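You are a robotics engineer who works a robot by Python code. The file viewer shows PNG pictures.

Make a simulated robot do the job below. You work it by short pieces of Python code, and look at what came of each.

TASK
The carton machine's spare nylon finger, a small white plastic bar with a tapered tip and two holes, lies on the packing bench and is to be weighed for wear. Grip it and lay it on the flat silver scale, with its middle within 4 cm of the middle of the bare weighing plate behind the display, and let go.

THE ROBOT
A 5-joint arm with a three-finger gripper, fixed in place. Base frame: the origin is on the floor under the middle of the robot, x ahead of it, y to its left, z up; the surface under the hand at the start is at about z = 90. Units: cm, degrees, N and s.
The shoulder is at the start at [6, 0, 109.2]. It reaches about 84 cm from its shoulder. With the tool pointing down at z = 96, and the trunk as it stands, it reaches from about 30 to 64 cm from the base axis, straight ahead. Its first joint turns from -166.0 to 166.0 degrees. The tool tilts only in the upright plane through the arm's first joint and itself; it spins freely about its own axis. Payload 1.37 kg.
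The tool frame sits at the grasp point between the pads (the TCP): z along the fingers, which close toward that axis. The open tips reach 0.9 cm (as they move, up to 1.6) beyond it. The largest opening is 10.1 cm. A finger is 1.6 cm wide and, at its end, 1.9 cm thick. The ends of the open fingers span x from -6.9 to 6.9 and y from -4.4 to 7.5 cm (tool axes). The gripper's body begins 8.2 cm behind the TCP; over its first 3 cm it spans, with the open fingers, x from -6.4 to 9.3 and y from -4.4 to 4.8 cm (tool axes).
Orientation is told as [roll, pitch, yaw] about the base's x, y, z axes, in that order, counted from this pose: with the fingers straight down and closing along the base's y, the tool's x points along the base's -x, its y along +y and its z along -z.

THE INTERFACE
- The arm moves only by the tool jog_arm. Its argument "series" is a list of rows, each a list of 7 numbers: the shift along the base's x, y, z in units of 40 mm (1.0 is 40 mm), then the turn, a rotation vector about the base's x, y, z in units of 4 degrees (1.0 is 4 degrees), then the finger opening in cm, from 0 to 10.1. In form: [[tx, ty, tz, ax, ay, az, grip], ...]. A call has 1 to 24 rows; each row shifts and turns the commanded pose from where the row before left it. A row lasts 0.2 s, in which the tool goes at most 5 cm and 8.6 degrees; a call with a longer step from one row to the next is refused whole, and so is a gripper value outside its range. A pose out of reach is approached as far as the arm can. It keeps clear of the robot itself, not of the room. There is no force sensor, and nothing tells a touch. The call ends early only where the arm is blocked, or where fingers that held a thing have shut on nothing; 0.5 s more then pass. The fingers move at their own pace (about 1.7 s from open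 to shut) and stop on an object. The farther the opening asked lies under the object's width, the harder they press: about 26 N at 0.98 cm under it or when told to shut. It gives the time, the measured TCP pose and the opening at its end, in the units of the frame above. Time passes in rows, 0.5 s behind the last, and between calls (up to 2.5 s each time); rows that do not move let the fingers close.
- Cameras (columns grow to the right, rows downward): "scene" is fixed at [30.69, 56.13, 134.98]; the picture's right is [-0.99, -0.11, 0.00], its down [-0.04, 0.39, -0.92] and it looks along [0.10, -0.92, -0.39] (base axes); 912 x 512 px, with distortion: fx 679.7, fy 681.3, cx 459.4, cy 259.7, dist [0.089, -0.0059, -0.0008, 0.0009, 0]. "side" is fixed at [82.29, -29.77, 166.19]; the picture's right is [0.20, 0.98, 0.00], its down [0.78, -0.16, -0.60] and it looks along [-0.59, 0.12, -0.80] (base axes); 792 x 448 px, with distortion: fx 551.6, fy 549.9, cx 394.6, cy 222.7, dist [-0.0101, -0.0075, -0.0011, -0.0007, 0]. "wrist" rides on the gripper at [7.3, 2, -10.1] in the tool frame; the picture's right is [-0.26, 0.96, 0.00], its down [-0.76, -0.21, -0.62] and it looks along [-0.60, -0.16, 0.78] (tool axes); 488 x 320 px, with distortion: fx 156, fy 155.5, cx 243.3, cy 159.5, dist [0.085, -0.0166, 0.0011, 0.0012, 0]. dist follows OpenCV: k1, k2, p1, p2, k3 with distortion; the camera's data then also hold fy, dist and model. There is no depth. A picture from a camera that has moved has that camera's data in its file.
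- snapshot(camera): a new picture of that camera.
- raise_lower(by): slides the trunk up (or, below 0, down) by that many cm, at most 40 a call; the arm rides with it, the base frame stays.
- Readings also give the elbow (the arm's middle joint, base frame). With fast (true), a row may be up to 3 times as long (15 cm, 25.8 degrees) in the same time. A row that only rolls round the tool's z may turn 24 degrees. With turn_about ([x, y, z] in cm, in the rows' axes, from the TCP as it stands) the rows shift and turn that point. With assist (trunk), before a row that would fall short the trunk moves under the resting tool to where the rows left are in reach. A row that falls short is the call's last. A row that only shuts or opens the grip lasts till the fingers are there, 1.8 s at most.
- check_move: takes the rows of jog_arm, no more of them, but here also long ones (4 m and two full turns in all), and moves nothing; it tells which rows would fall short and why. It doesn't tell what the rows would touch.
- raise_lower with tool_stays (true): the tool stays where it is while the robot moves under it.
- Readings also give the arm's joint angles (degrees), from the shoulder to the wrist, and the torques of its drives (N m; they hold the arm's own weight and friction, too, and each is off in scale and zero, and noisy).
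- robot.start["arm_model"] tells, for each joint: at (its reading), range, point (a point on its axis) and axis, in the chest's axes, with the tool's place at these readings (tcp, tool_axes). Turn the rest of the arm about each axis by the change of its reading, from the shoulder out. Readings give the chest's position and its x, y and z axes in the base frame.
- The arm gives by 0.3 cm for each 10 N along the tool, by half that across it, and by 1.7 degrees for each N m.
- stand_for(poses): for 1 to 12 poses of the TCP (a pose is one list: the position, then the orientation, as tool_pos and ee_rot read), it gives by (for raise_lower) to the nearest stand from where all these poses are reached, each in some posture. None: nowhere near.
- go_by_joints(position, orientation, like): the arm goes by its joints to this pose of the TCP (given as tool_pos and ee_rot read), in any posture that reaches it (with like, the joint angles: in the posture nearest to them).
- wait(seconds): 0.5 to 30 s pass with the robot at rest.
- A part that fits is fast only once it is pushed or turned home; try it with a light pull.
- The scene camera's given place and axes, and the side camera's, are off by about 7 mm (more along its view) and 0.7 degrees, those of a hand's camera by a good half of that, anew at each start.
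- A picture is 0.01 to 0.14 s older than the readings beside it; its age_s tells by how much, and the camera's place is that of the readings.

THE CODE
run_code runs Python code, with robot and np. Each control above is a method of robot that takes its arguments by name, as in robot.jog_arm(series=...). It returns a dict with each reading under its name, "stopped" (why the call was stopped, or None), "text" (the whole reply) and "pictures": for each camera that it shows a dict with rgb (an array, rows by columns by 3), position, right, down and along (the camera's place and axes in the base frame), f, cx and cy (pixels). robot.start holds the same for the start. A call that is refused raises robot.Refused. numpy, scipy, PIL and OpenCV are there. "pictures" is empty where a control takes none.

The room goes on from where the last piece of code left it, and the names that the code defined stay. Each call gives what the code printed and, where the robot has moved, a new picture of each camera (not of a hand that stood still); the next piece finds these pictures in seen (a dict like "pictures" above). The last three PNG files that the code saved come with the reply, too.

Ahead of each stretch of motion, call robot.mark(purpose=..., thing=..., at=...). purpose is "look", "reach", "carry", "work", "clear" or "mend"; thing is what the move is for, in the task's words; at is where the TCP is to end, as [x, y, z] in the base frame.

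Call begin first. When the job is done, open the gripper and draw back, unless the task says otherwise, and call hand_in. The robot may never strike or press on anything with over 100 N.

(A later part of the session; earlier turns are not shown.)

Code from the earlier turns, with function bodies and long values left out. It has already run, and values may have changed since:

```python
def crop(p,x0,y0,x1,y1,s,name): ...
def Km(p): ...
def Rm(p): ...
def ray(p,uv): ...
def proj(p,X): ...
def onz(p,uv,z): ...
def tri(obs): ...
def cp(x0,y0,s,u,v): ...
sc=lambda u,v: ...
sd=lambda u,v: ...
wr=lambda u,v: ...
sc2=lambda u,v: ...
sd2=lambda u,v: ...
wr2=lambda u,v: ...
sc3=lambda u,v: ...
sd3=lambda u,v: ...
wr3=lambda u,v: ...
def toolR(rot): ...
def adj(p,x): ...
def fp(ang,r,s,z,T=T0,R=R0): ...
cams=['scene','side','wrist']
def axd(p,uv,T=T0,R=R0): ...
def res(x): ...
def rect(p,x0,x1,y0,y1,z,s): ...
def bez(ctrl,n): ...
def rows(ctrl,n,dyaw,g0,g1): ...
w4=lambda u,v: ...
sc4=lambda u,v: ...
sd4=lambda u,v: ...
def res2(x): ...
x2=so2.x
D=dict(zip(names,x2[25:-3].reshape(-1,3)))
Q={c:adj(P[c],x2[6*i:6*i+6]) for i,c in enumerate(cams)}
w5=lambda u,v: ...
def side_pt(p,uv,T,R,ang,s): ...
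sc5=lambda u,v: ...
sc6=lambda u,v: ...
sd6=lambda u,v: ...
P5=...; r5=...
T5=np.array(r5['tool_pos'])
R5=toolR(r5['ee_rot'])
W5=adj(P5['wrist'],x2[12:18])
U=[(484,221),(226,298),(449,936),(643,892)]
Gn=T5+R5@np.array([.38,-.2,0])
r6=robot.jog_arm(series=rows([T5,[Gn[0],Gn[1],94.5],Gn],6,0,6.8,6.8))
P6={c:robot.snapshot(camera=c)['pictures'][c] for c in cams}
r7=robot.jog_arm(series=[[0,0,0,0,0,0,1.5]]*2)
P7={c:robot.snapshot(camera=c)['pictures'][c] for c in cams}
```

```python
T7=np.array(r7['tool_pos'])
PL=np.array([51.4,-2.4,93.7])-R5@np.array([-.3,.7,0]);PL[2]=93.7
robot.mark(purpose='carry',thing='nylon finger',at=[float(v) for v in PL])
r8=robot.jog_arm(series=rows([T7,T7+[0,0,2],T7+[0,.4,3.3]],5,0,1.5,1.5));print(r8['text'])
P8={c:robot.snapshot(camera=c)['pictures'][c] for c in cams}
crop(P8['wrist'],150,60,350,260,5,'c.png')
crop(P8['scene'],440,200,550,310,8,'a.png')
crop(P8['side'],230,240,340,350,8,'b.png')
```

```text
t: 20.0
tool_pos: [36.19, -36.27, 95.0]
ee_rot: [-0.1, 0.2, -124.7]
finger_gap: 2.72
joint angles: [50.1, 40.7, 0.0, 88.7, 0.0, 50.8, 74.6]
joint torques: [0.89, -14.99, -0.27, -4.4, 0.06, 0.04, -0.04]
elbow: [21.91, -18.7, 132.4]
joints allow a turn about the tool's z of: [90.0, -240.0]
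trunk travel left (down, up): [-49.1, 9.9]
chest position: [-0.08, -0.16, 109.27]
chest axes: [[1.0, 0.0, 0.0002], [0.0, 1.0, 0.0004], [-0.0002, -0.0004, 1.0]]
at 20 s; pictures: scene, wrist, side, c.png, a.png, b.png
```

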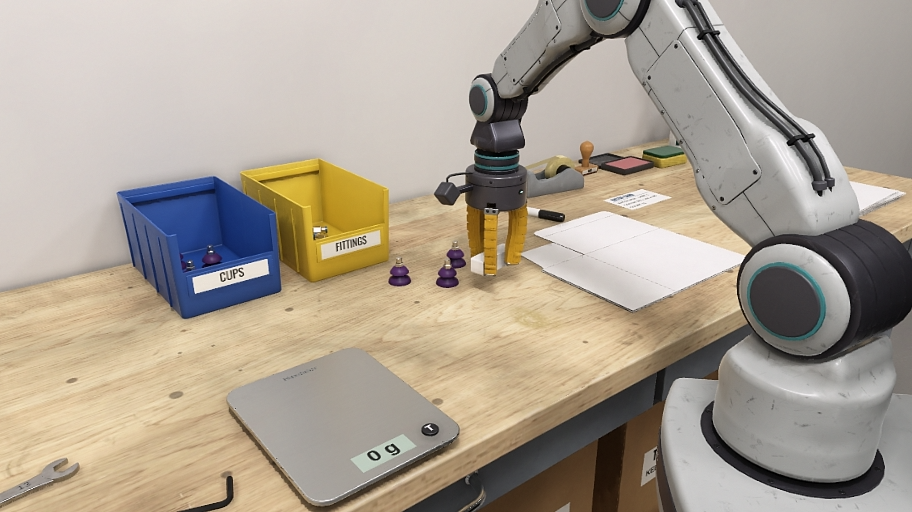

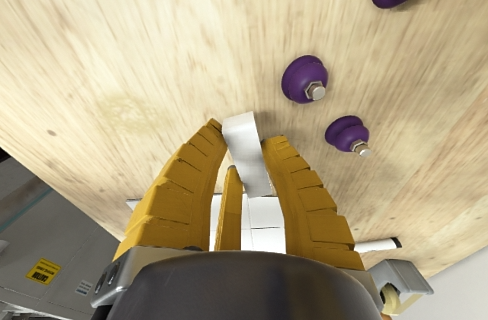

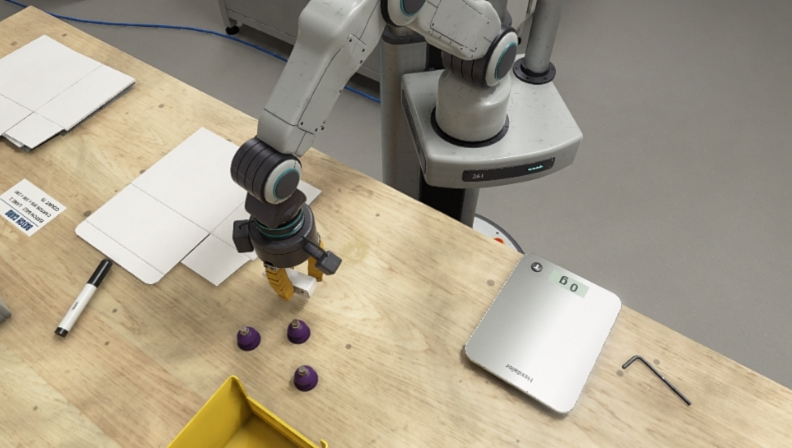

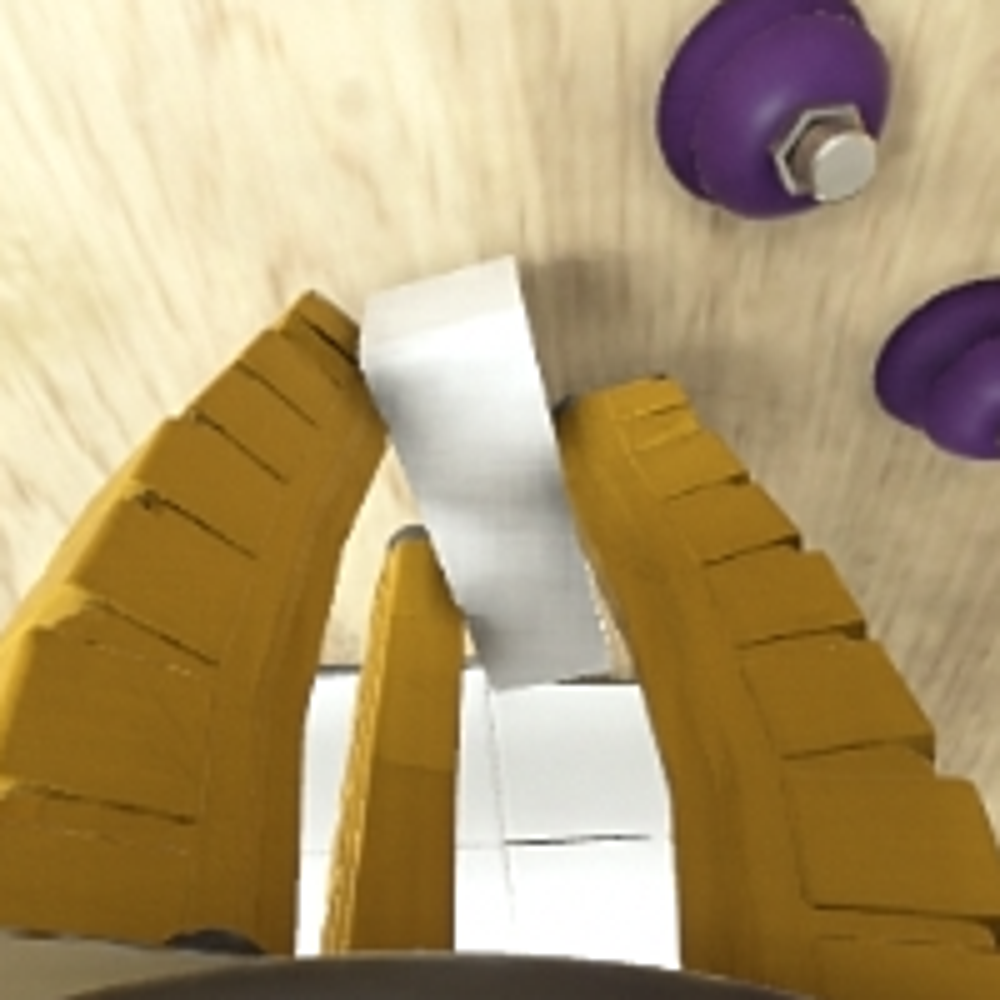

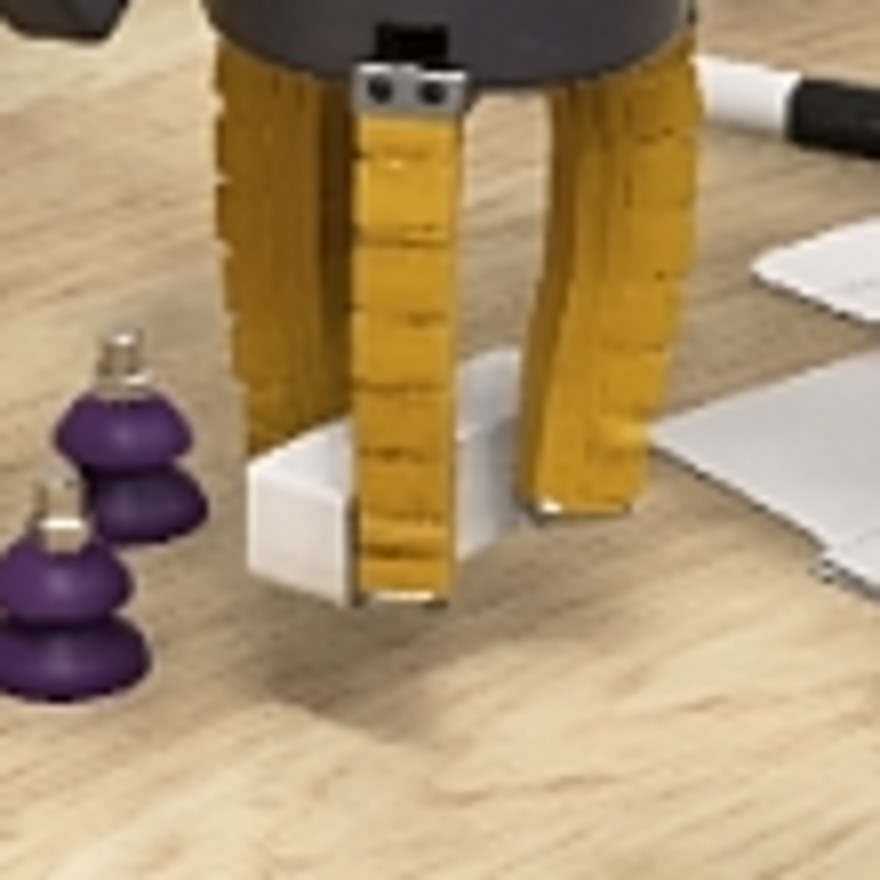

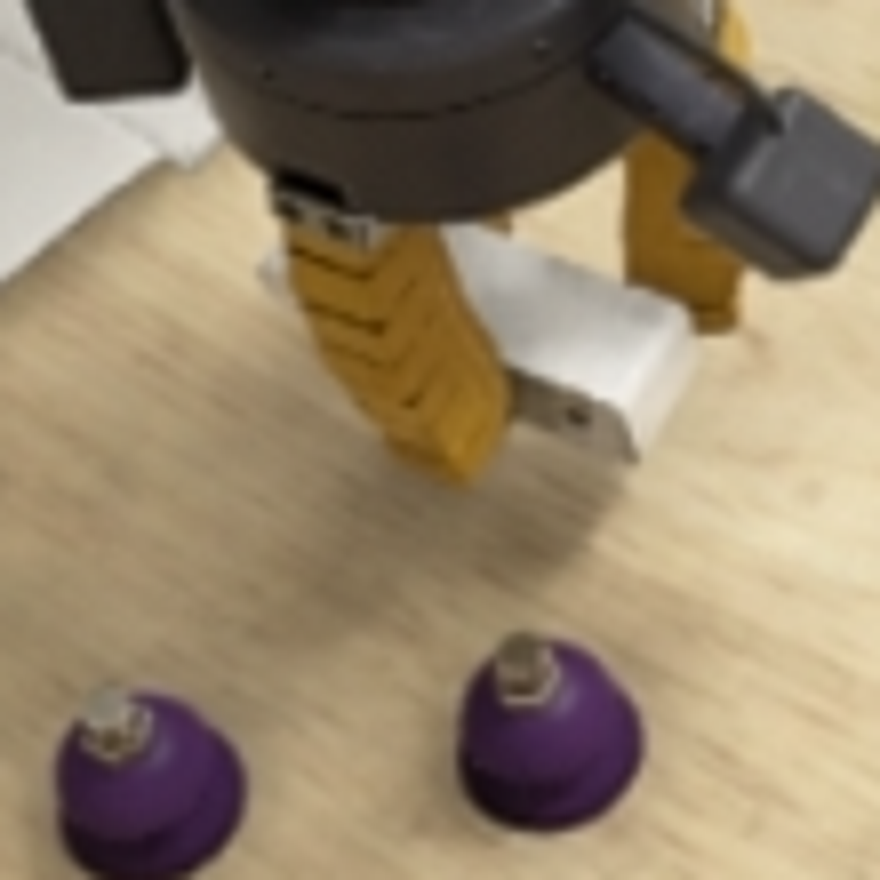

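```python
T8=np.array(r8['tool_pos']);PL[2]=93.85
rw=rows([T8,T8+[1,8,3],PL+[-3,-7,5],PL+[0,0,4.5],PL],20,0,1.5,1.5)
ck=robot.check_move(series=rw)['text'];print(PL,ck)
if 'every row is in reach' in ck:
    robot.mark(purpose='carry',thing='nylon finger',at=[float(v) for v in PL])
    r9=robot.jog_arm(series=rw);print(r9['text'])
    P9={c:robot.snapshot(camera=c)['pictures'][c] for c in cams}
    crop(P9['wrist'],150,60,350,260,5,'c.png')
    crop(P9['scene'],260,330,440,490,6,'a.png')
```

```text
[51.   -1.75 93.85] every row is in reach
t: 24.9
tool_pos: [51.07, -1.69, 93.76]
ee_rot: [0.1, -0.1, -124.8]
finger_gap: 2.72
joint angles: [2.2, 38.9, 0.0, 95.6, 0.0, 45.5, 122.5]
joint torques: [0.89, -14.01, -0.33, -4.36, -0.05, 0.07, -0.03]
elbow: [29.84, -1.13, 133.32]
joints allow a turn about the tool's z of: [50.0, -290.0]
trunk travel left (down, up): [-49.1, 9.9]
chest position: [0.09, 0.08, 109.05]
chest axes: [[1.0, 0.0, -0.0002], [0.0, 1.0, -0.0006], [0.0002, 0.0006, 1.0]]
at 25 s; pictures: scene, wrist, side, c.png, a.png
```

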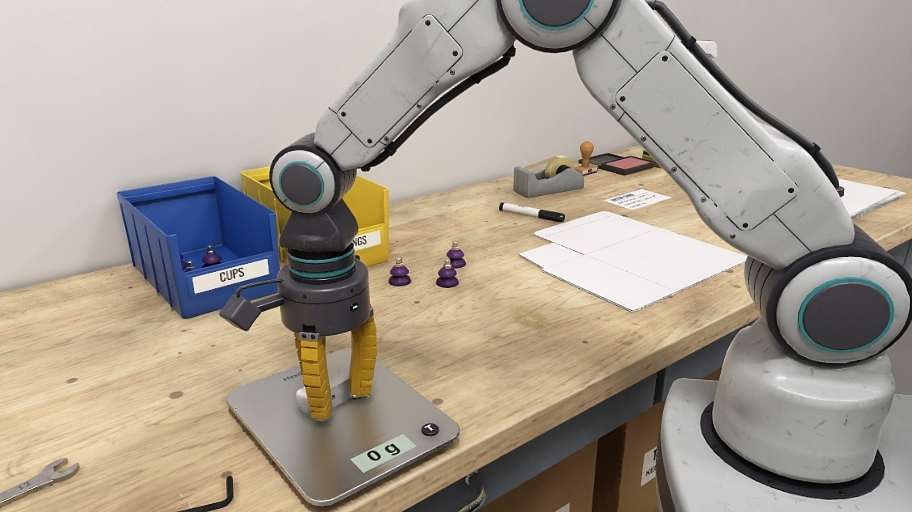

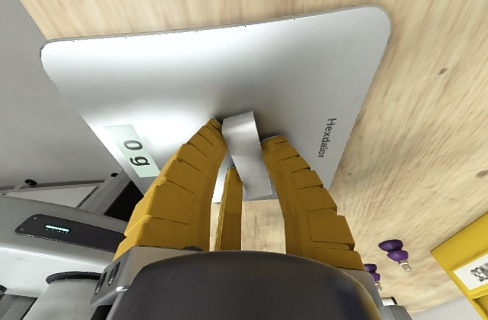

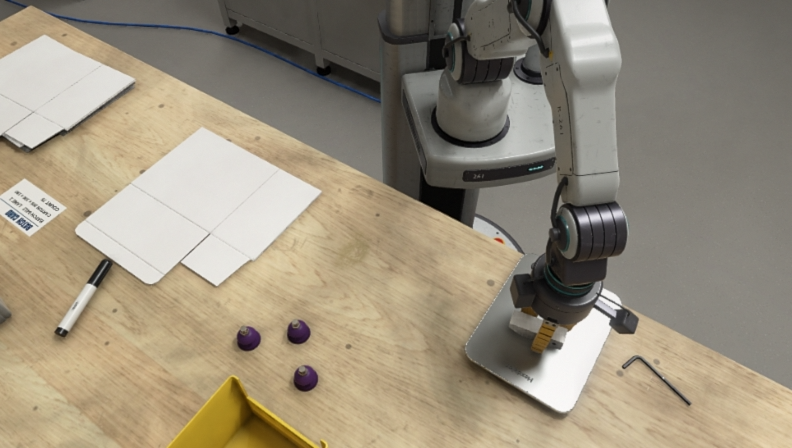

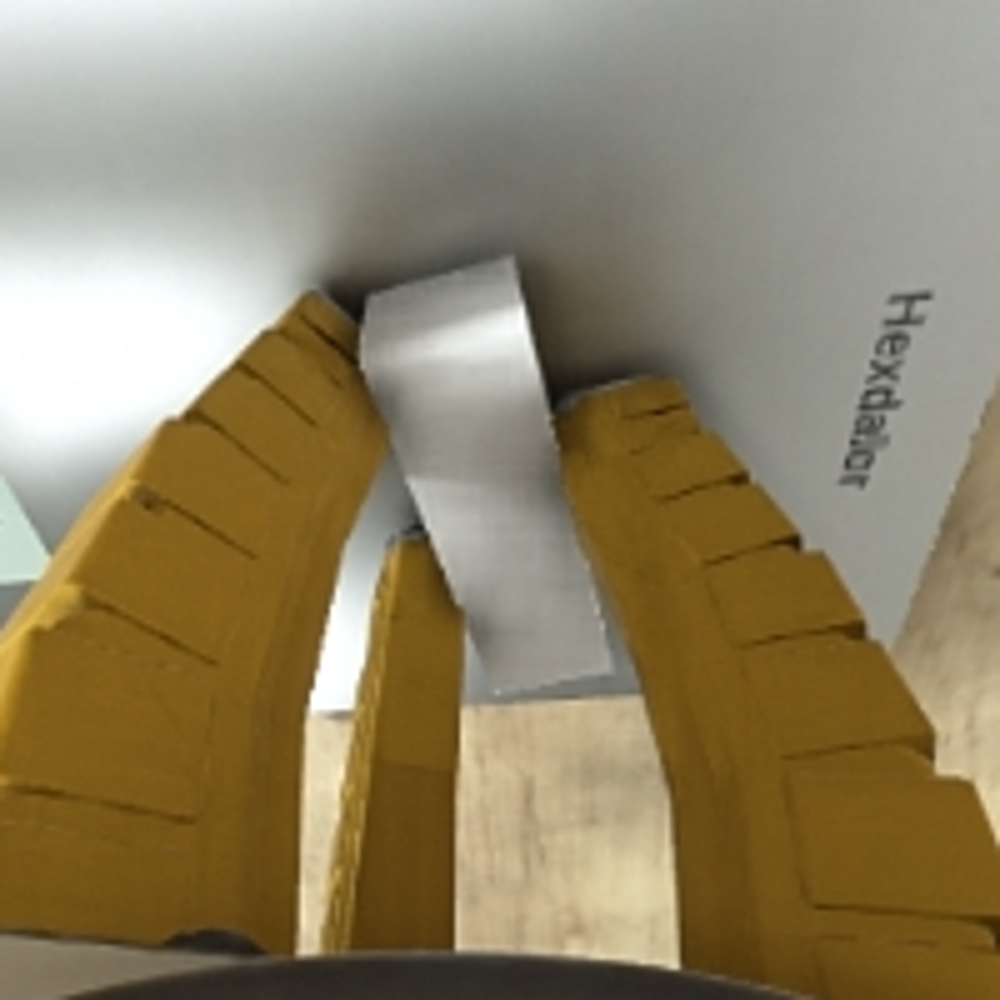

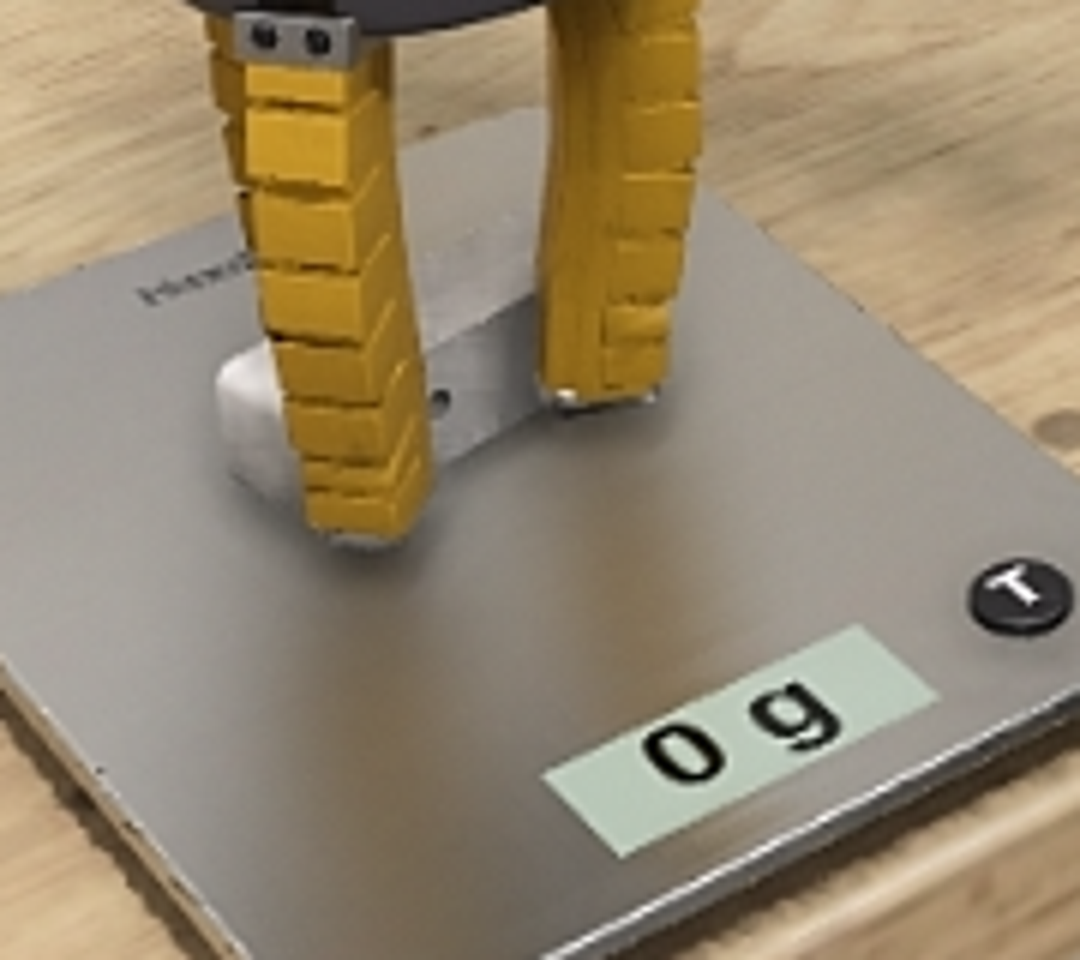

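```python
T9=np.array(r9['tool_pos'])
robot.mark(purpose='clear',thing='nylon finger',at=[float(v) for v in T9+[0,0,13]])
rw=[[0,0,-.12/4,0,0,0,1.5],[0,0,0,0,0,0,7.0]]+rows([T9,T9+[0,0,13.1]],7,0,7,7.0)
r10=robot.jog_arm(series=rw);print(r10['text'])
PA={c:robot.snapshot(camera=c)['pictures'][c] for c in cams}
QA={c:adj(PA[c],x2[6*i:6*i+6]) for i,c in enumerate(cams)}
crop(PA['scene'],215,335,475,512,4,'a.png')
crop(PA['side'],450,240,640,425,5,'b.png')
```

```text
t: 27.6
tool_pos: [51.06, -1.66, 106.75]
ee_rot: [0.1, 0.0, -124.8]
finger_gap: 6.85
joint angles: [2.2, 29.0, 0.0, 83.3, 0.0, 67.7, 122.5]
joint torques: [0.35, -13.31, -0.61, -5.02, -0.04, -0.05, 0.04]
elbow: [25.17, -0.76, 137.09]
joints allow a turn about the tool's z of: [50.0, -290.0]
trunk travel left (down, up): [-49.1, 9.9]
chest position: [0.08, 0.09, 109.05]
chest axes: [[1.0, 0.0, 0.0], [0.0, 1.0, -0.0006], [0.0, 0.0006, 1.0]]
at 28 s; pictures: scene, wrist, side, a.png, b.png
```

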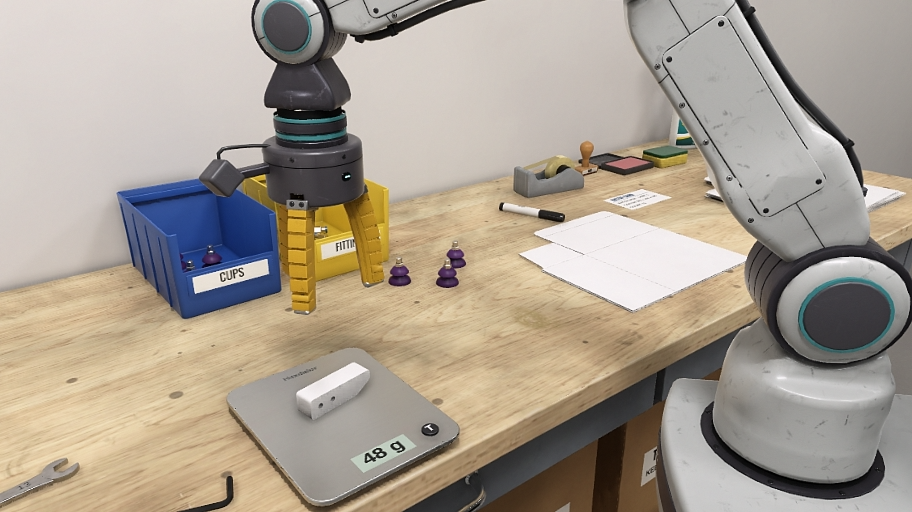

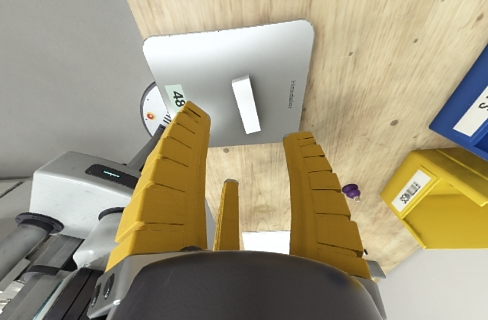

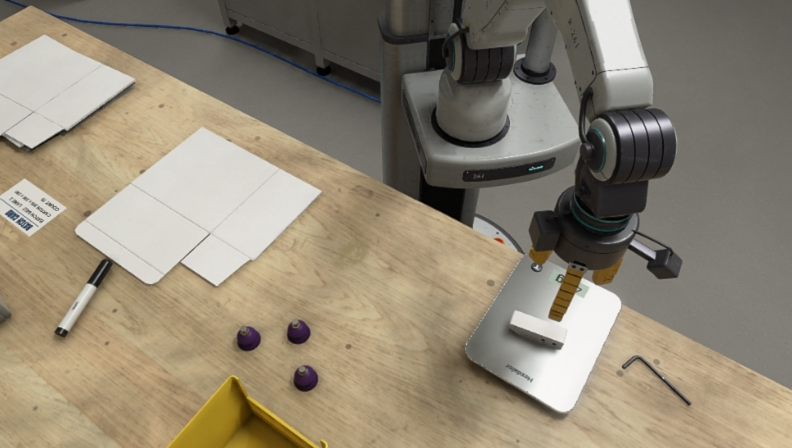

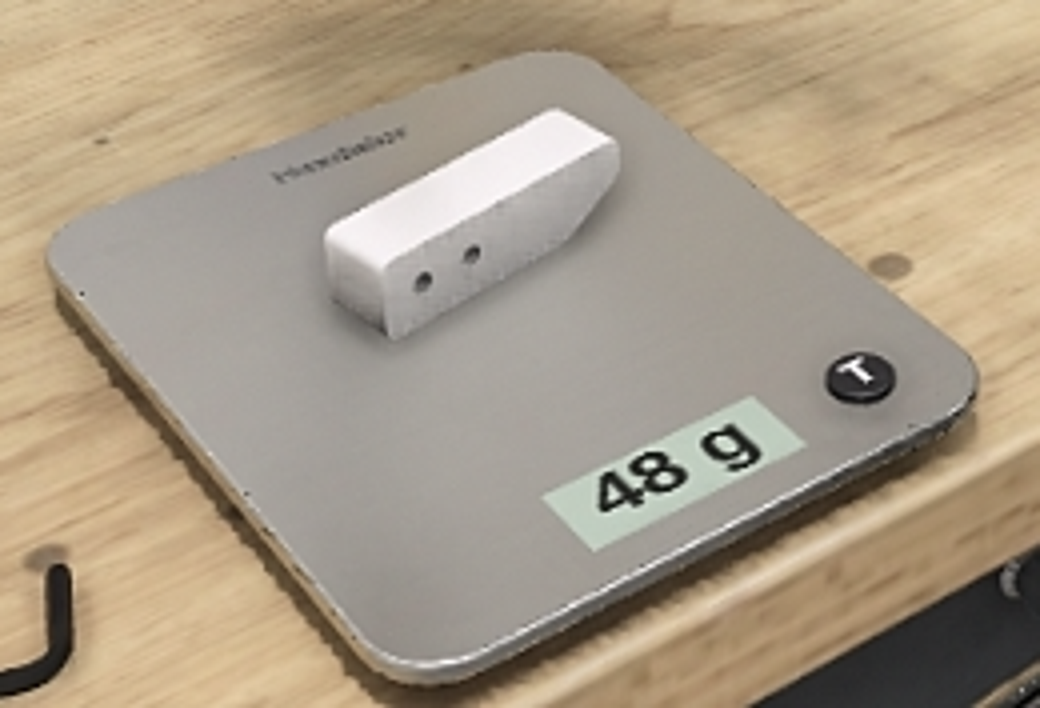

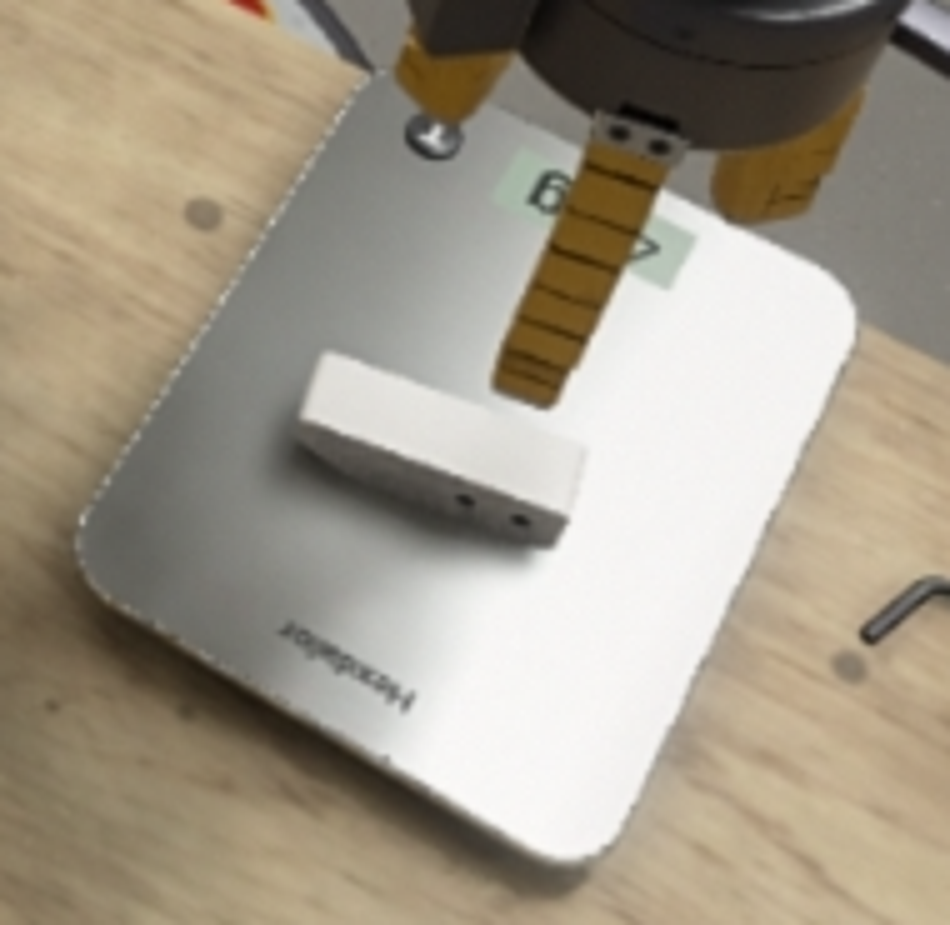

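```python
Cc=np.array([tri([(Q['scene'],sc2(*a_)),(Q['side'],sd2(*b_))])[0] for a_,b_ in [((322,232),(568,517)),((384,265),(589,447)),((618,141),(325,349)),((555,106),(298,415))]])
mid=Cc.mean(0);back=onz(Q['side'],sd2(322,728),92.24);pm=(back+(D['d1']+D['d4'])/2)/2
print(Cc,mid,pm,np.linalg.norm((mid-pm)[:2]))
```

```text
[[54.48 -0.5  94.5 ]
 [52.5   0.85 94.54]
 [47.99 -5.48 94.51]
 [50.02 -6.94 94.62]] [51.25 -3.02 94.54] [51.59 -2.24 92.24] 0.848724938969709
at 28 s; pictures: none, as the robot has not moved
```

Request:
hand_in()

```text
Handed in.
```

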